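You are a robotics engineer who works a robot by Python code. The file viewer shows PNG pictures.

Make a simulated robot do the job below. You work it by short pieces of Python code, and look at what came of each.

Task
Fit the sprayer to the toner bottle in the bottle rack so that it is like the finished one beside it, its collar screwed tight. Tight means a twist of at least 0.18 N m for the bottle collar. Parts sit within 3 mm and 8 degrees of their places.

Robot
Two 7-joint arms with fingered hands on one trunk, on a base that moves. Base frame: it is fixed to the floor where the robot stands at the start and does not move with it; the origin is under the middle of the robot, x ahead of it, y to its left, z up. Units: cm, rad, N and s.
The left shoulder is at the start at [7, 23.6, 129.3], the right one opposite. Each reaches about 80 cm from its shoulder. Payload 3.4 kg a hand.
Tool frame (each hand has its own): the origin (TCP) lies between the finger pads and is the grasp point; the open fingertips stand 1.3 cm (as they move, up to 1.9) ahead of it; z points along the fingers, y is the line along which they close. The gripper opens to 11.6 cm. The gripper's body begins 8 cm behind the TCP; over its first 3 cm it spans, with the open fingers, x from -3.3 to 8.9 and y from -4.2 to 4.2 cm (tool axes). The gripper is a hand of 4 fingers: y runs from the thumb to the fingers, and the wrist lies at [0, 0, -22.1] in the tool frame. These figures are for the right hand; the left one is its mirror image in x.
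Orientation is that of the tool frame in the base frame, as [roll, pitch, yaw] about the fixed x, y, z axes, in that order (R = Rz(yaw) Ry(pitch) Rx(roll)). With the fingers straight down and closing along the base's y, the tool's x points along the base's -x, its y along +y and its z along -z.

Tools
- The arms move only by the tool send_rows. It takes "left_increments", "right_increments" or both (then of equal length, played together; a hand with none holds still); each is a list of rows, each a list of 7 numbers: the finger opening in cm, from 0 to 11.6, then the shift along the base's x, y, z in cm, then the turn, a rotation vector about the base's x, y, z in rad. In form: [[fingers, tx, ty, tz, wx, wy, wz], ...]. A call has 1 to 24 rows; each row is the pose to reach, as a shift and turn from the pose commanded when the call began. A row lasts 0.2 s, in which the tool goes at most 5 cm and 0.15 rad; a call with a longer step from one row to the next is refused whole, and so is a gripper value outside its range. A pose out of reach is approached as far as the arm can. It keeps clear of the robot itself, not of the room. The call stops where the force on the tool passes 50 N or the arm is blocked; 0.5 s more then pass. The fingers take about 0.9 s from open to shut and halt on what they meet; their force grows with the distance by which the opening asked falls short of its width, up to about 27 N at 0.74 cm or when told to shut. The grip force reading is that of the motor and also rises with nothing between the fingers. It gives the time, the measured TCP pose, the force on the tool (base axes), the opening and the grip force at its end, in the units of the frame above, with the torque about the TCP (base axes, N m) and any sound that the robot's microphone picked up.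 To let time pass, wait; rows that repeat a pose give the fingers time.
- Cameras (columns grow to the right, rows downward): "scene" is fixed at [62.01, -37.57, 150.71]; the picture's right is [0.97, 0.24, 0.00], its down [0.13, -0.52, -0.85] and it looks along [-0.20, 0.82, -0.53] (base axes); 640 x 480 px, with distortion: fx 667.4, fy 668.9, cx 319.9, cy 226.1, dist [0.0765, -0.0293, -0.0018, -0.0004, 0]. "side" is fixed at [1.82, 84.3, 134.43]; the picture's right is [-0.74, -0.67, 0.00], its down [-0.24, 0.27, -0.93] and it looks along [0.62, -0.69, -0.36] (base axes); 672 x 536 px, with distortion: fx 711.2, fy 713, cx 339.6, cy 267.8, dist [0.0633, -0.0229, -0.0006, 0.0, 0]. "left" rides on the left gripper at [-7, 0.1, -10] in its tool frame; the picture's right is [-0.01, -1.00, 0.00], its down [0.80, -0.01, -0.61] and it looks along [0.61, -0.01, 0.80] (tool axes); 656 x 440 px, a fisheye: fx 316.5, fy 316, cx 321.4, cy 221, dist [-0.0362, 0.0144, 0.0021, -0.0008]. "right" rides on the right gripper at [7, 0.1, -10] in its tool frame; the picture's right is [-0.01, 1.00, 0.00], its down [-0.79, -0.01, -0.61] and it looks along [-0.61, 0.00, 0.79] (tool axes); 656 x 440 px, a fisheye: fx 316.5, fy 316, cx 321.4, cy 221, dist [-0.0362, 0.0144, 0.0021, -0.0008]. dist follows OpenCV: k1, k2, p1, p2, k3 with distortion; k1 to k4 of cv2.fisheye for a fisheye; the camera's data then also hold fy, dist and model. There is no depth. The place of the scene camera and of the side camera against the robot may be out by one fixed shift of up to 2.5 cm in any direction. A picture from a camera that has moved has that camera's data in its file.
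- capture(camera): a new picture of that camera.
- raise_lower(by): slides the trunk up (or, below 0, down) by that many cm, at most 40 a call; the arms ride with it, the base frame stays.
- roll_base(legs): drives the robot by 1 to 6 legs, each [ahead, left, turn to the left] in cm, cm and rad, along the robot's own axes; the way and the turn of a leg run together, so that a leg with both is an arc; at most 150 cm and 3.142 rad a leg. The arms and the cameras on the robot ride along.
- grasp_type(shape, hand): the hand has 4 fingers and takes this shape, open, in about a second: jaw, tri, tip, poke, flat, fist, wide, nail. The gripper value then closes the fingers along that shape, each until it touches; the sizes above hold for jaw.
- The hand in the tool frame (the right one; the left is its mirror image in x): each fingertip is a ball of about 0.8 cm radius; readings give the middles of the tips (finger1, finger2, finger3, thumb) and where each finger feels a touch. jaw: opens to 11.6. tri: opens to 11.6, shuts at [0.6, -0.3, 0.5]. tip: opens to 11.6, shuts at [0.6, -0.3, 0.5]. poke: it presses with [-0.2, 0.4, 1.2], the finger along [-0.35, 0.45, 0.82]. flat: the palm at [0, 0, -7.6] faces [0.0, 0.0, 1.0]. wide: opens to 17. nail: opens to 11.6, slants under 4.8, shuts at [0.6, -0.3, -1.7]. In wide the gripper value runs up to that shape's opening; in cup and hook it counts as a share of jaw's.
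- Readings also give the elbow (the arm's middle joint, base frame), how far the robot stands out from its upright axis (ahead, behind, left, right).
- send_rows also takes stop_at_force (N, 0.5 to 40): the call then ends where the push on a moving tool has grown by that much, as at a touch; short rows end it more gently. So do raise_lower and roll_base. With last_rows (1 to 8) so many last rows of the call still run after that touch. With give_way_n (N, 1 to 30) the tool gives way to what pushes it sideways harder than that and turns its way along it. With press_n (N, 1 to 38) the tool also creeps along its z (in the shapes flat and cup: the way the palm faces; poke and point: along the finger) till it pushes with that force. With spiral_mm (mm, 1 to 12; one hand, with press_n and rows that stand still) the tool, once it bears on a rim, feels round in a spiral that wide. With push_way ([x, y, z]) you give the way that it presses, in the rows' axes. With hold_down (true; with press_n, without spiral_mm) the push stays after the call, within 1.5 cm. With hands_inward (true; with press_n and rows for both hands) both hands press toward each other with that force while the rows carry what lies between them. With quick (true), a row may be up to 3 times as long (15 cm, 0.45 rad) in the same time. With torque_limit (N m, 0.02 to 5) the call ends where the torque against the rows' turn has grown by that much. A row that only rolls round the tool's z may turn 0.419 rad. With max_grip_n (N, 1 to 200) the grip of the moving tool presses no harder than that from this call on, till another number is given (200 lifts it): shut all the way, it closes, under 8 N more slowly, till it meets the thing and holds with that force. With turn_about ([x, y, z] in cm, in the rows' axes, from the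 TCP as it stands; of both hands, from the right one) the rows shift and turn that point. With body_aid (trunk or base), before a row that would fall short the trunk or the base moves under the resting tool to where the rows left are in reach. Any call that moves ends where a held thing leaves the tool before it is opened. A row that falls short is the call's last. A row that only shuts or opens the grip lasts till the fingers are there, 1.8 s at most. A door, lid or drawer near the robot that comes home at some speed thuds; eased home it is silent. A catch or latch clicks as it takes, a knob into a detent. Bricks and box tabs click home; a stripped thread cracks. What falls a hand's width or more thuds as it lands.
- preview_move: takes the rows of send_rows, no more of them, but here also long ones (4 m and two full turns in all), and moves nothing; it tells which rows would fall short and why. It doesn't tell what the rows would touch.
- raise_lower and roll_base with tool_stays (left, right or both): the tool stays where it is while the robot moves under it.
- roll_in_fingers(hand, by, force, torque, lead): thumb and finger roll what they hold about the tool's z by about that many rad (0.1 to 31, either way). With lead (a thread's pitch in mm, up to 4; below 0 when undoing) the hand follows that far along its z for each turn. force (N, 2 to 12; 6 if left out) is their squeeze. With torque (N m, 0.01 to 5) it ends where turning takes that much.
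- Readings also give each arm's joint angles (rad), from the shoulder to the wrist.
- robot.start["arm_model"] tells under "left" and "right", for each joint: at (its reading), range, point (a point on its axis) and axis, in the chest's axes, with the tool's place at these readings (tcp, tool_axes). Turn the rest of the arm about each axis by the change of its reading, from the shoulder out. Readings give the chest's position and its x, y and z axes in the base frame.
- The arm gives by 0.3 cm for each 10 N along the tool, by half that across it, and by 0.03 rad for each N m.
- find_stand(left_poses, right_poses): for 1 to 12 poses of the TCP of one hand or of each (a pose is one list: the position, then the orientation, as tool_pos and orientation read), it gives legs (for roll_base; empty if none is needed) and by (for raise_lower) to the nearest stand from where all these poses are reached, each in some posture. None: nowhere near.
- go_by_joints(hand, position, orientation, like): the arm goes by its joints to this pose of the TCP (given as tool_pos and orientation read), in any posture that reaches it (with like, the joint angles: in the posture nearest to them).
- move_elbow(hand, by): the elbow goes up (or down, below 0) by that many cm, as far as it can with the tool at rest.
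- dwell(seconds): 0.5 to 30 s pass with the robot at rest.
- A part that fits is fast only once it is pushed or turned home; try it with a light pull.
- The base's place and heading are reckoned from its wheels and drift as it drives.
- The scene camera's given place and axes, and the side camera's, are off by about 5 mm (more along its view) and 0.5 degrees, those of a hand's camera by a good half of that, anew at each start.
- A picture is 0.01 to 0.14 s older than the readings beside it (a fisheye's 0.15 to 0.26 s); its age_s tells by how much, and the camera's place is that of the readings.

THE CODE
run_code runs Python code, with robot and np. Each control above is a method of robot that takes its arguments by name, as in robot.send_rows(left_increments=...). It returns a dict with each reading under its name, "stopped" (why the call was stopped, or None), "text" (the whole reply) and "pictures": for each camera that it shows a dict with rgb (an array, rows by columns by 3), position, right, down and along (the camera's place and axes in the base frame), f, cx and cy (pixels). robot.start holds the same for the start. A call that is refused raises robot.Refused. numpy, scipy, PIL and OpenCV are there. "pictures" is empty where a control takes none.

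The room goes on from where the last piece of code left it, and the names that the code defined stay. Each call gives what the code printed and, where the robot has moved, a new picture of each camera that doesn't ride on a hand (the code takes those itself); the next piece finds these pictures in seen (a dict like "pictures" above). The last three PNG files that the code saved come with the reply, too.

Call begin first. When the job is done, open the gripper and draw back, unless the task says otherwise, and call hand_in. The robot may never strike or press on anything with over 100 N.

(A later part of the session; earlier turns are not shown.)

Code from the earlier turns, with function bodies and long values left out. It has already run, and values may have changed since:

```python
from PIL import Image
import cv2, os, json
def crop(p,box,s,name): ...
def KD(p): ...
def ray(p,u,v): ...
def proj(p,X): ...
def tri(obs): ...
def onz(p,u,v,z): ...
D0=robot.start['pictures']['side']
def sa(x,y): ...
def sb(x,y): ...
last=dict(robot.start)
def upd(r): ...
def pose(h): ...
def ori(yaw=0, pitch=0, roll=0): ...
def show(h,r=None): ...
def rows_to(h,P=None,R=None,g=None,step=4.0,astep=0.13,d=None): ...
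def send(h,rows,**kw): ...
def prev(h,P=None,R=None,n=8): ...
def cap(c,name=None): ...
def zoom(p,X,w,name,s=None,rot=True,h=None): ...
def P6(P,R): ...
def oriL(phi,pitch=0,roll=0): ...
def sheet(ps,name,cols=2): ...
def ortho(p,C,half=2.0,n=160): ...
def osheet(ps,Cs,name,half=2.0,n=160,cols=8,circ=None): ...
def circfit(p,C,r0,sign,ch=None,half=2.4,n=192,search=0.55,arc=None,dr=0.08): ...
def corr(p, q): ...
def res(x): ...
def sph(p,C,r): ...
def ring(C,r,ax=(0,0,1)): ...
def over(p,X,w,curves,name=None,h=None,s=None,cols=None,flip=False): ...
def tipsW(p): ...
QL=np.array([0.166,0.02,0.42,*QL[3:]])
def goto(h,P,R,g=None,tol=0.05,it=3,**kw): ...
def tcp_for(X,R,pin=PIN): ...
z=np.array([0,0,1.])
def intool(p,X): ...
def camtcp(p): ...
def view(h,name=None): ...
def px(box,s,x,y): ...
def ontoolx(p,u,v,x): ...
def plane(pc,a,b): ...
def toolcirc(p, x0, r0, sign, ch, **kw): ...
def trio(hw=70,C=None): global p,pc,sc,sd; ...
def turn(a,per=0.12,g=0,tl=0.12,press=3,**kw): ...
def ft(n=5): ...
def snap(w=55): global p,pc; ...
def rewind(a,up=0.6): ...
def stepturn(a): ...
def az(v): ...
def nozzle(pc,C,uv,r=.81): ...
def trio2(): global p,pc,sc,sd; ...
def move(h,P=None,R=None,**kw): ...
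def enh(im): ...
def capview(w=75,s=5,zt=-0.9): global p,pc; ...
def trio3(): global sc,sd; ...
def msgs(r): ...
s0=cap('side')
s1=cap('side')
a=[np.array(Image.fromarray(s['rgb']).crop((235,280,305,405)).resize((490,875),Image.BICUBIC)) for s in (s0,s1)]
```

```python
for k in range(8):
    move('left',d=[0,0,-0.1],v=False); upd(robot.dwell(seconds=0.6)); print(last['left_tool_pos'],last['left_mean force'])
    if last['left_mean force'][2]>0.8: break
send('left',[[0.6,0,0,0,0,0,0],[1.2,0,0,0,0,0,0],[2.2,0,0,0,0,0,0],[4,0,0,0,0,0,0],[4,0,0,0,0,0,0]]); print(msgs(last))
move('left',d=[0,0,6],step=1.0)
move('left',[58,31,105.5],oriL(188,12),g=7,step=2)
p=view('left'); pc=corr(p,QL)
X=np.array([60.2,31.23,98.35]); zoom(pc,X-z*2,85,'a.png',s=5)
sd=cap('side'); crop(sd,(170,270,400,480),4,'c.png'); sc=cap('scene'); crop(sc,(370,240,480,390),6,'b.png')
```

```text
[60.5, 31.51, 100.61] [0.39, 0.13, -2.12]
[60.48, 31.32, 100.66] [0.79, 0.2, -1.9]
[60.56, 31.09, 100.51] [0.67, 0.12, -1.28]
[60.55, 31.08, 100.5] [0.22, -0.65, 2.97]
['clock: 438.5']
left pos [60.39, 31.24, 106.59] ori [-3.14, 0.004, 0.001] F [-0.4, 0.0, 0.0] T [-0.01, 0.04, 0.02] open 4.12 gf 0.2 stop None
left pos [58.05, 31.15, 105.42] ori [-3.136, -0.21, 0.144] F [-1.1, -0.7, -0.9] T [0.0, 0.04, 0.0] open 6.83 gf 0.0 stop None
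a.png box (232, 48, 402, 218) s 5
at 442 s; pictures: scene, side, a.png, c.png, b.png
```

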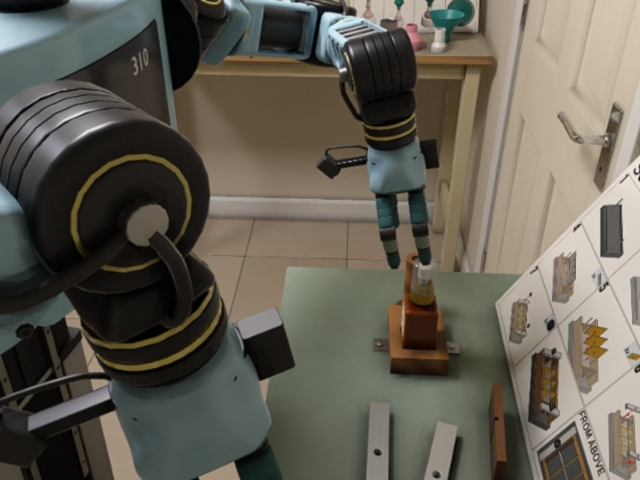

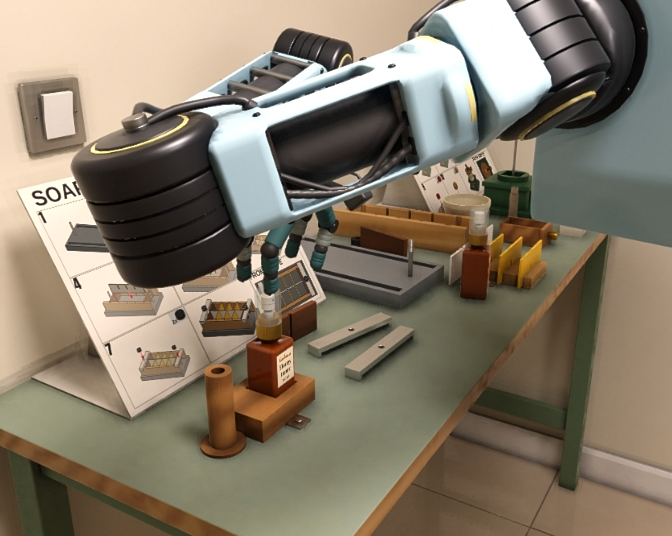

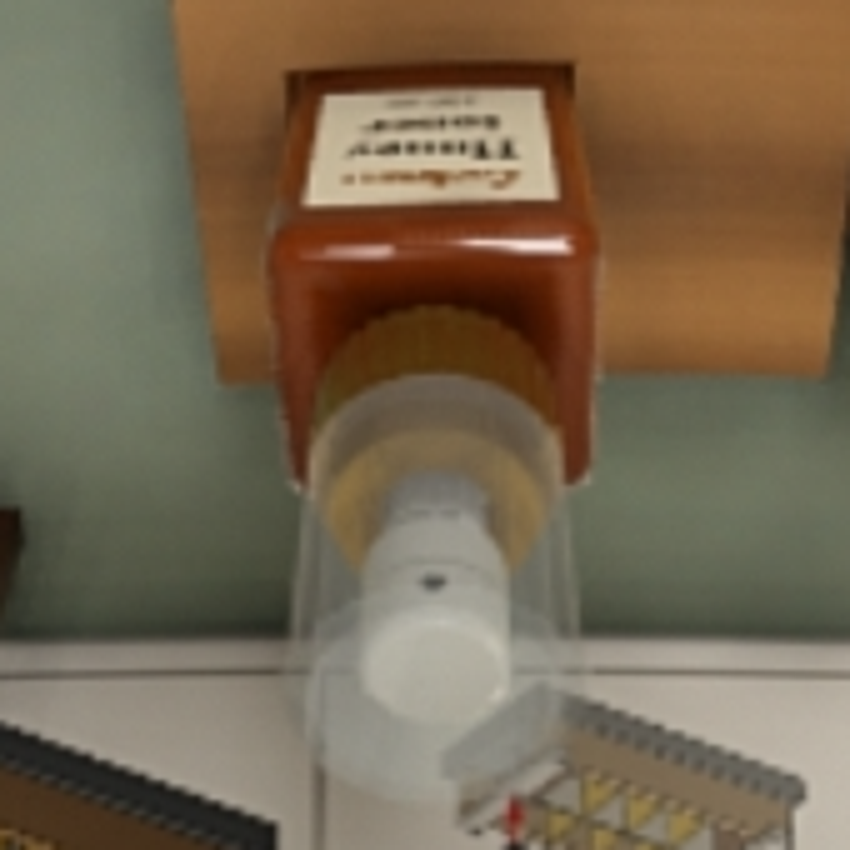

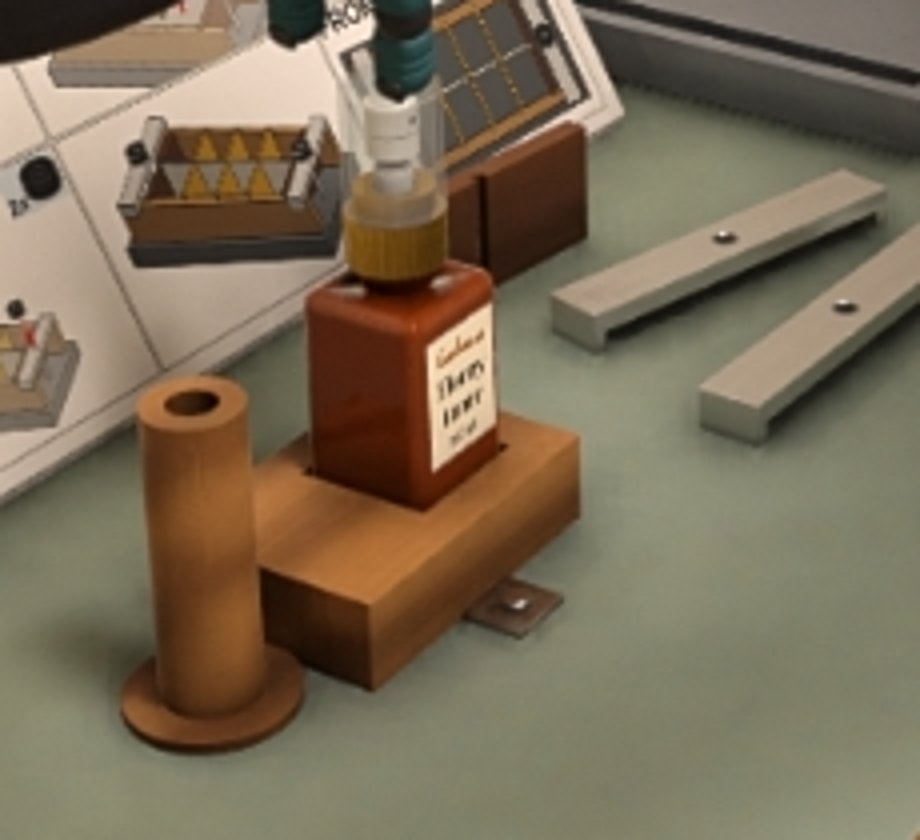

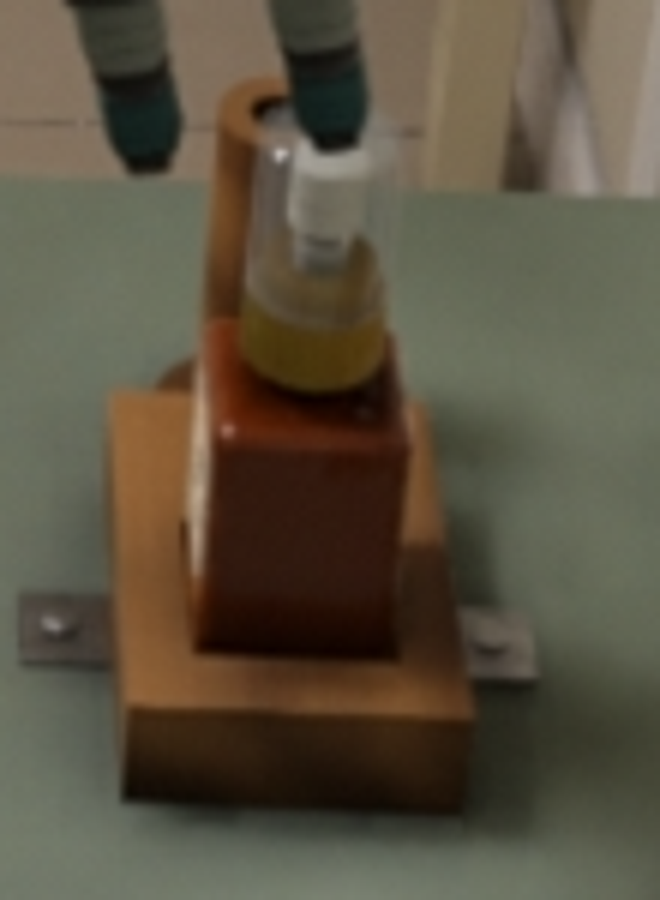

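```python
move('left',[58,34,114],oriL(170,0),g=11.6,step=2.5)
move('left',[56,45,118],oriL(130,0))
r=upd(robot.roll_base(legs=[[-20,-8,0]])); print(msgs(r),last['left_tool_pos'],last['right_tool_pos'],last['left_opening'],last['right_opening'])
upd(robot.dwell(seconds=2))
sd=cap('side'); sc=cap('scene')
d=np.abs(cv2.GaussianBlur(sd['rgb'],(3,3),0).astype(int)-cv2.GaussianBlur(D0['rgb'],(3,3),0).astype(int)).max(2)
Image.fromarray(np.hstack([D0['rgb'],sd['rgb'],np.repeat(np.clip(d*4,0,255).astype(np.uint8)[...,None],3,2)])).save('a.png')
a=Image.fromarray(sd['rgb']); o=Image.new('RGB',(900,900)); o.paste(a.crop((235,280,310,405)).resize((510,850),Image.BICUBIC),(0,0)); o.paste(a.crop((455,200,500,305)).resize((364,850),Image.BICUBIC),(520,0)); o.save('b.png')
```

```text
left pos [57.92, 33.65, 113.92] ori [3.135, -0.001, -0.18] F [-0.1, -0.1, -0.2] T [0.03, -0.01, -0.01] open 11.6 gf 0.0 stop None
left pos [56.15, 45.08, 117.73] ori [3.139, 0.001, -0.869] F [-0.2, -0.6, -0.7] T [0.01, 0.02, 0.02] open 11.6 gf 0.1 stop None
['clock: 447.5'] [35.46, 36.89, 117.71] [32.71, -24.79, 116.77] 11.6 11.58
at 449 s; pictures: scene, side, b.png
```

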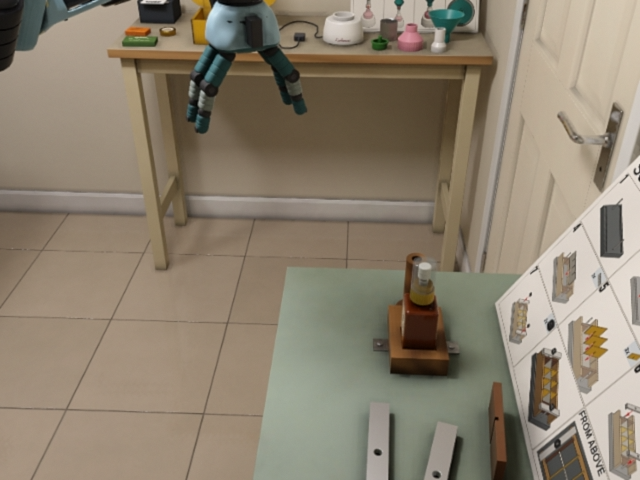

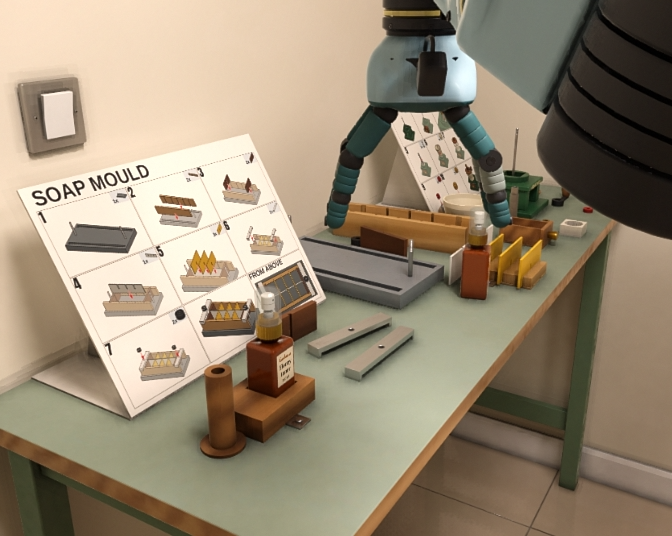

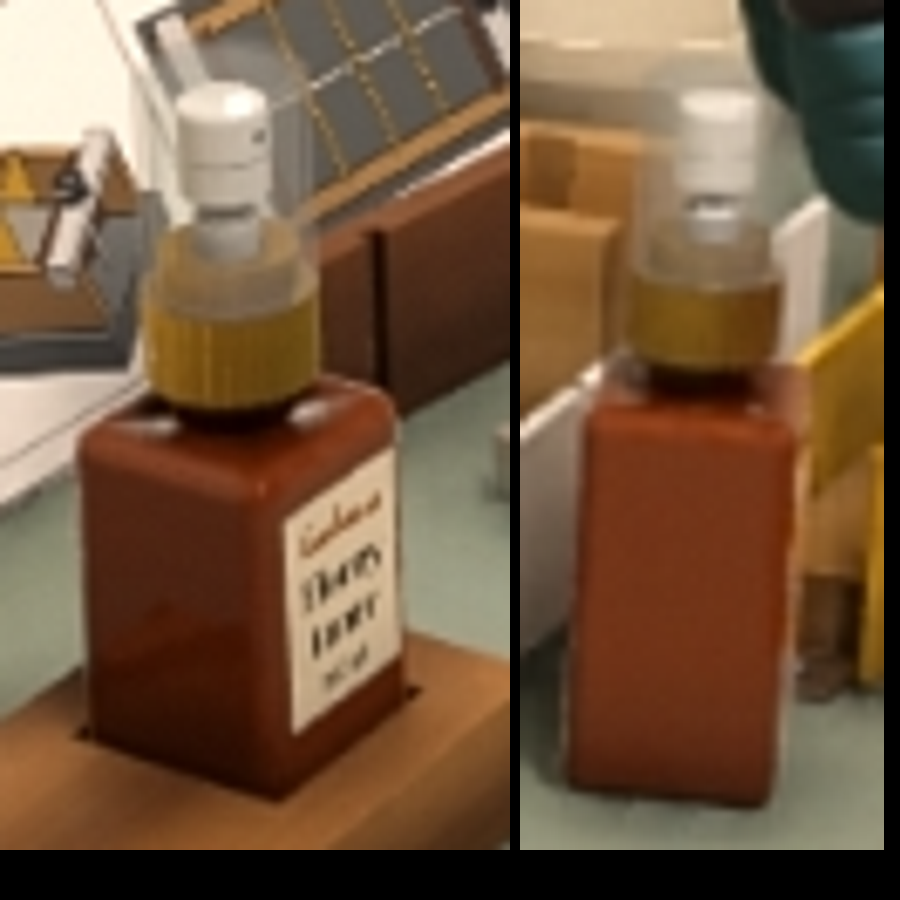

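Request:
hand_in()

```text
Handed in.
```

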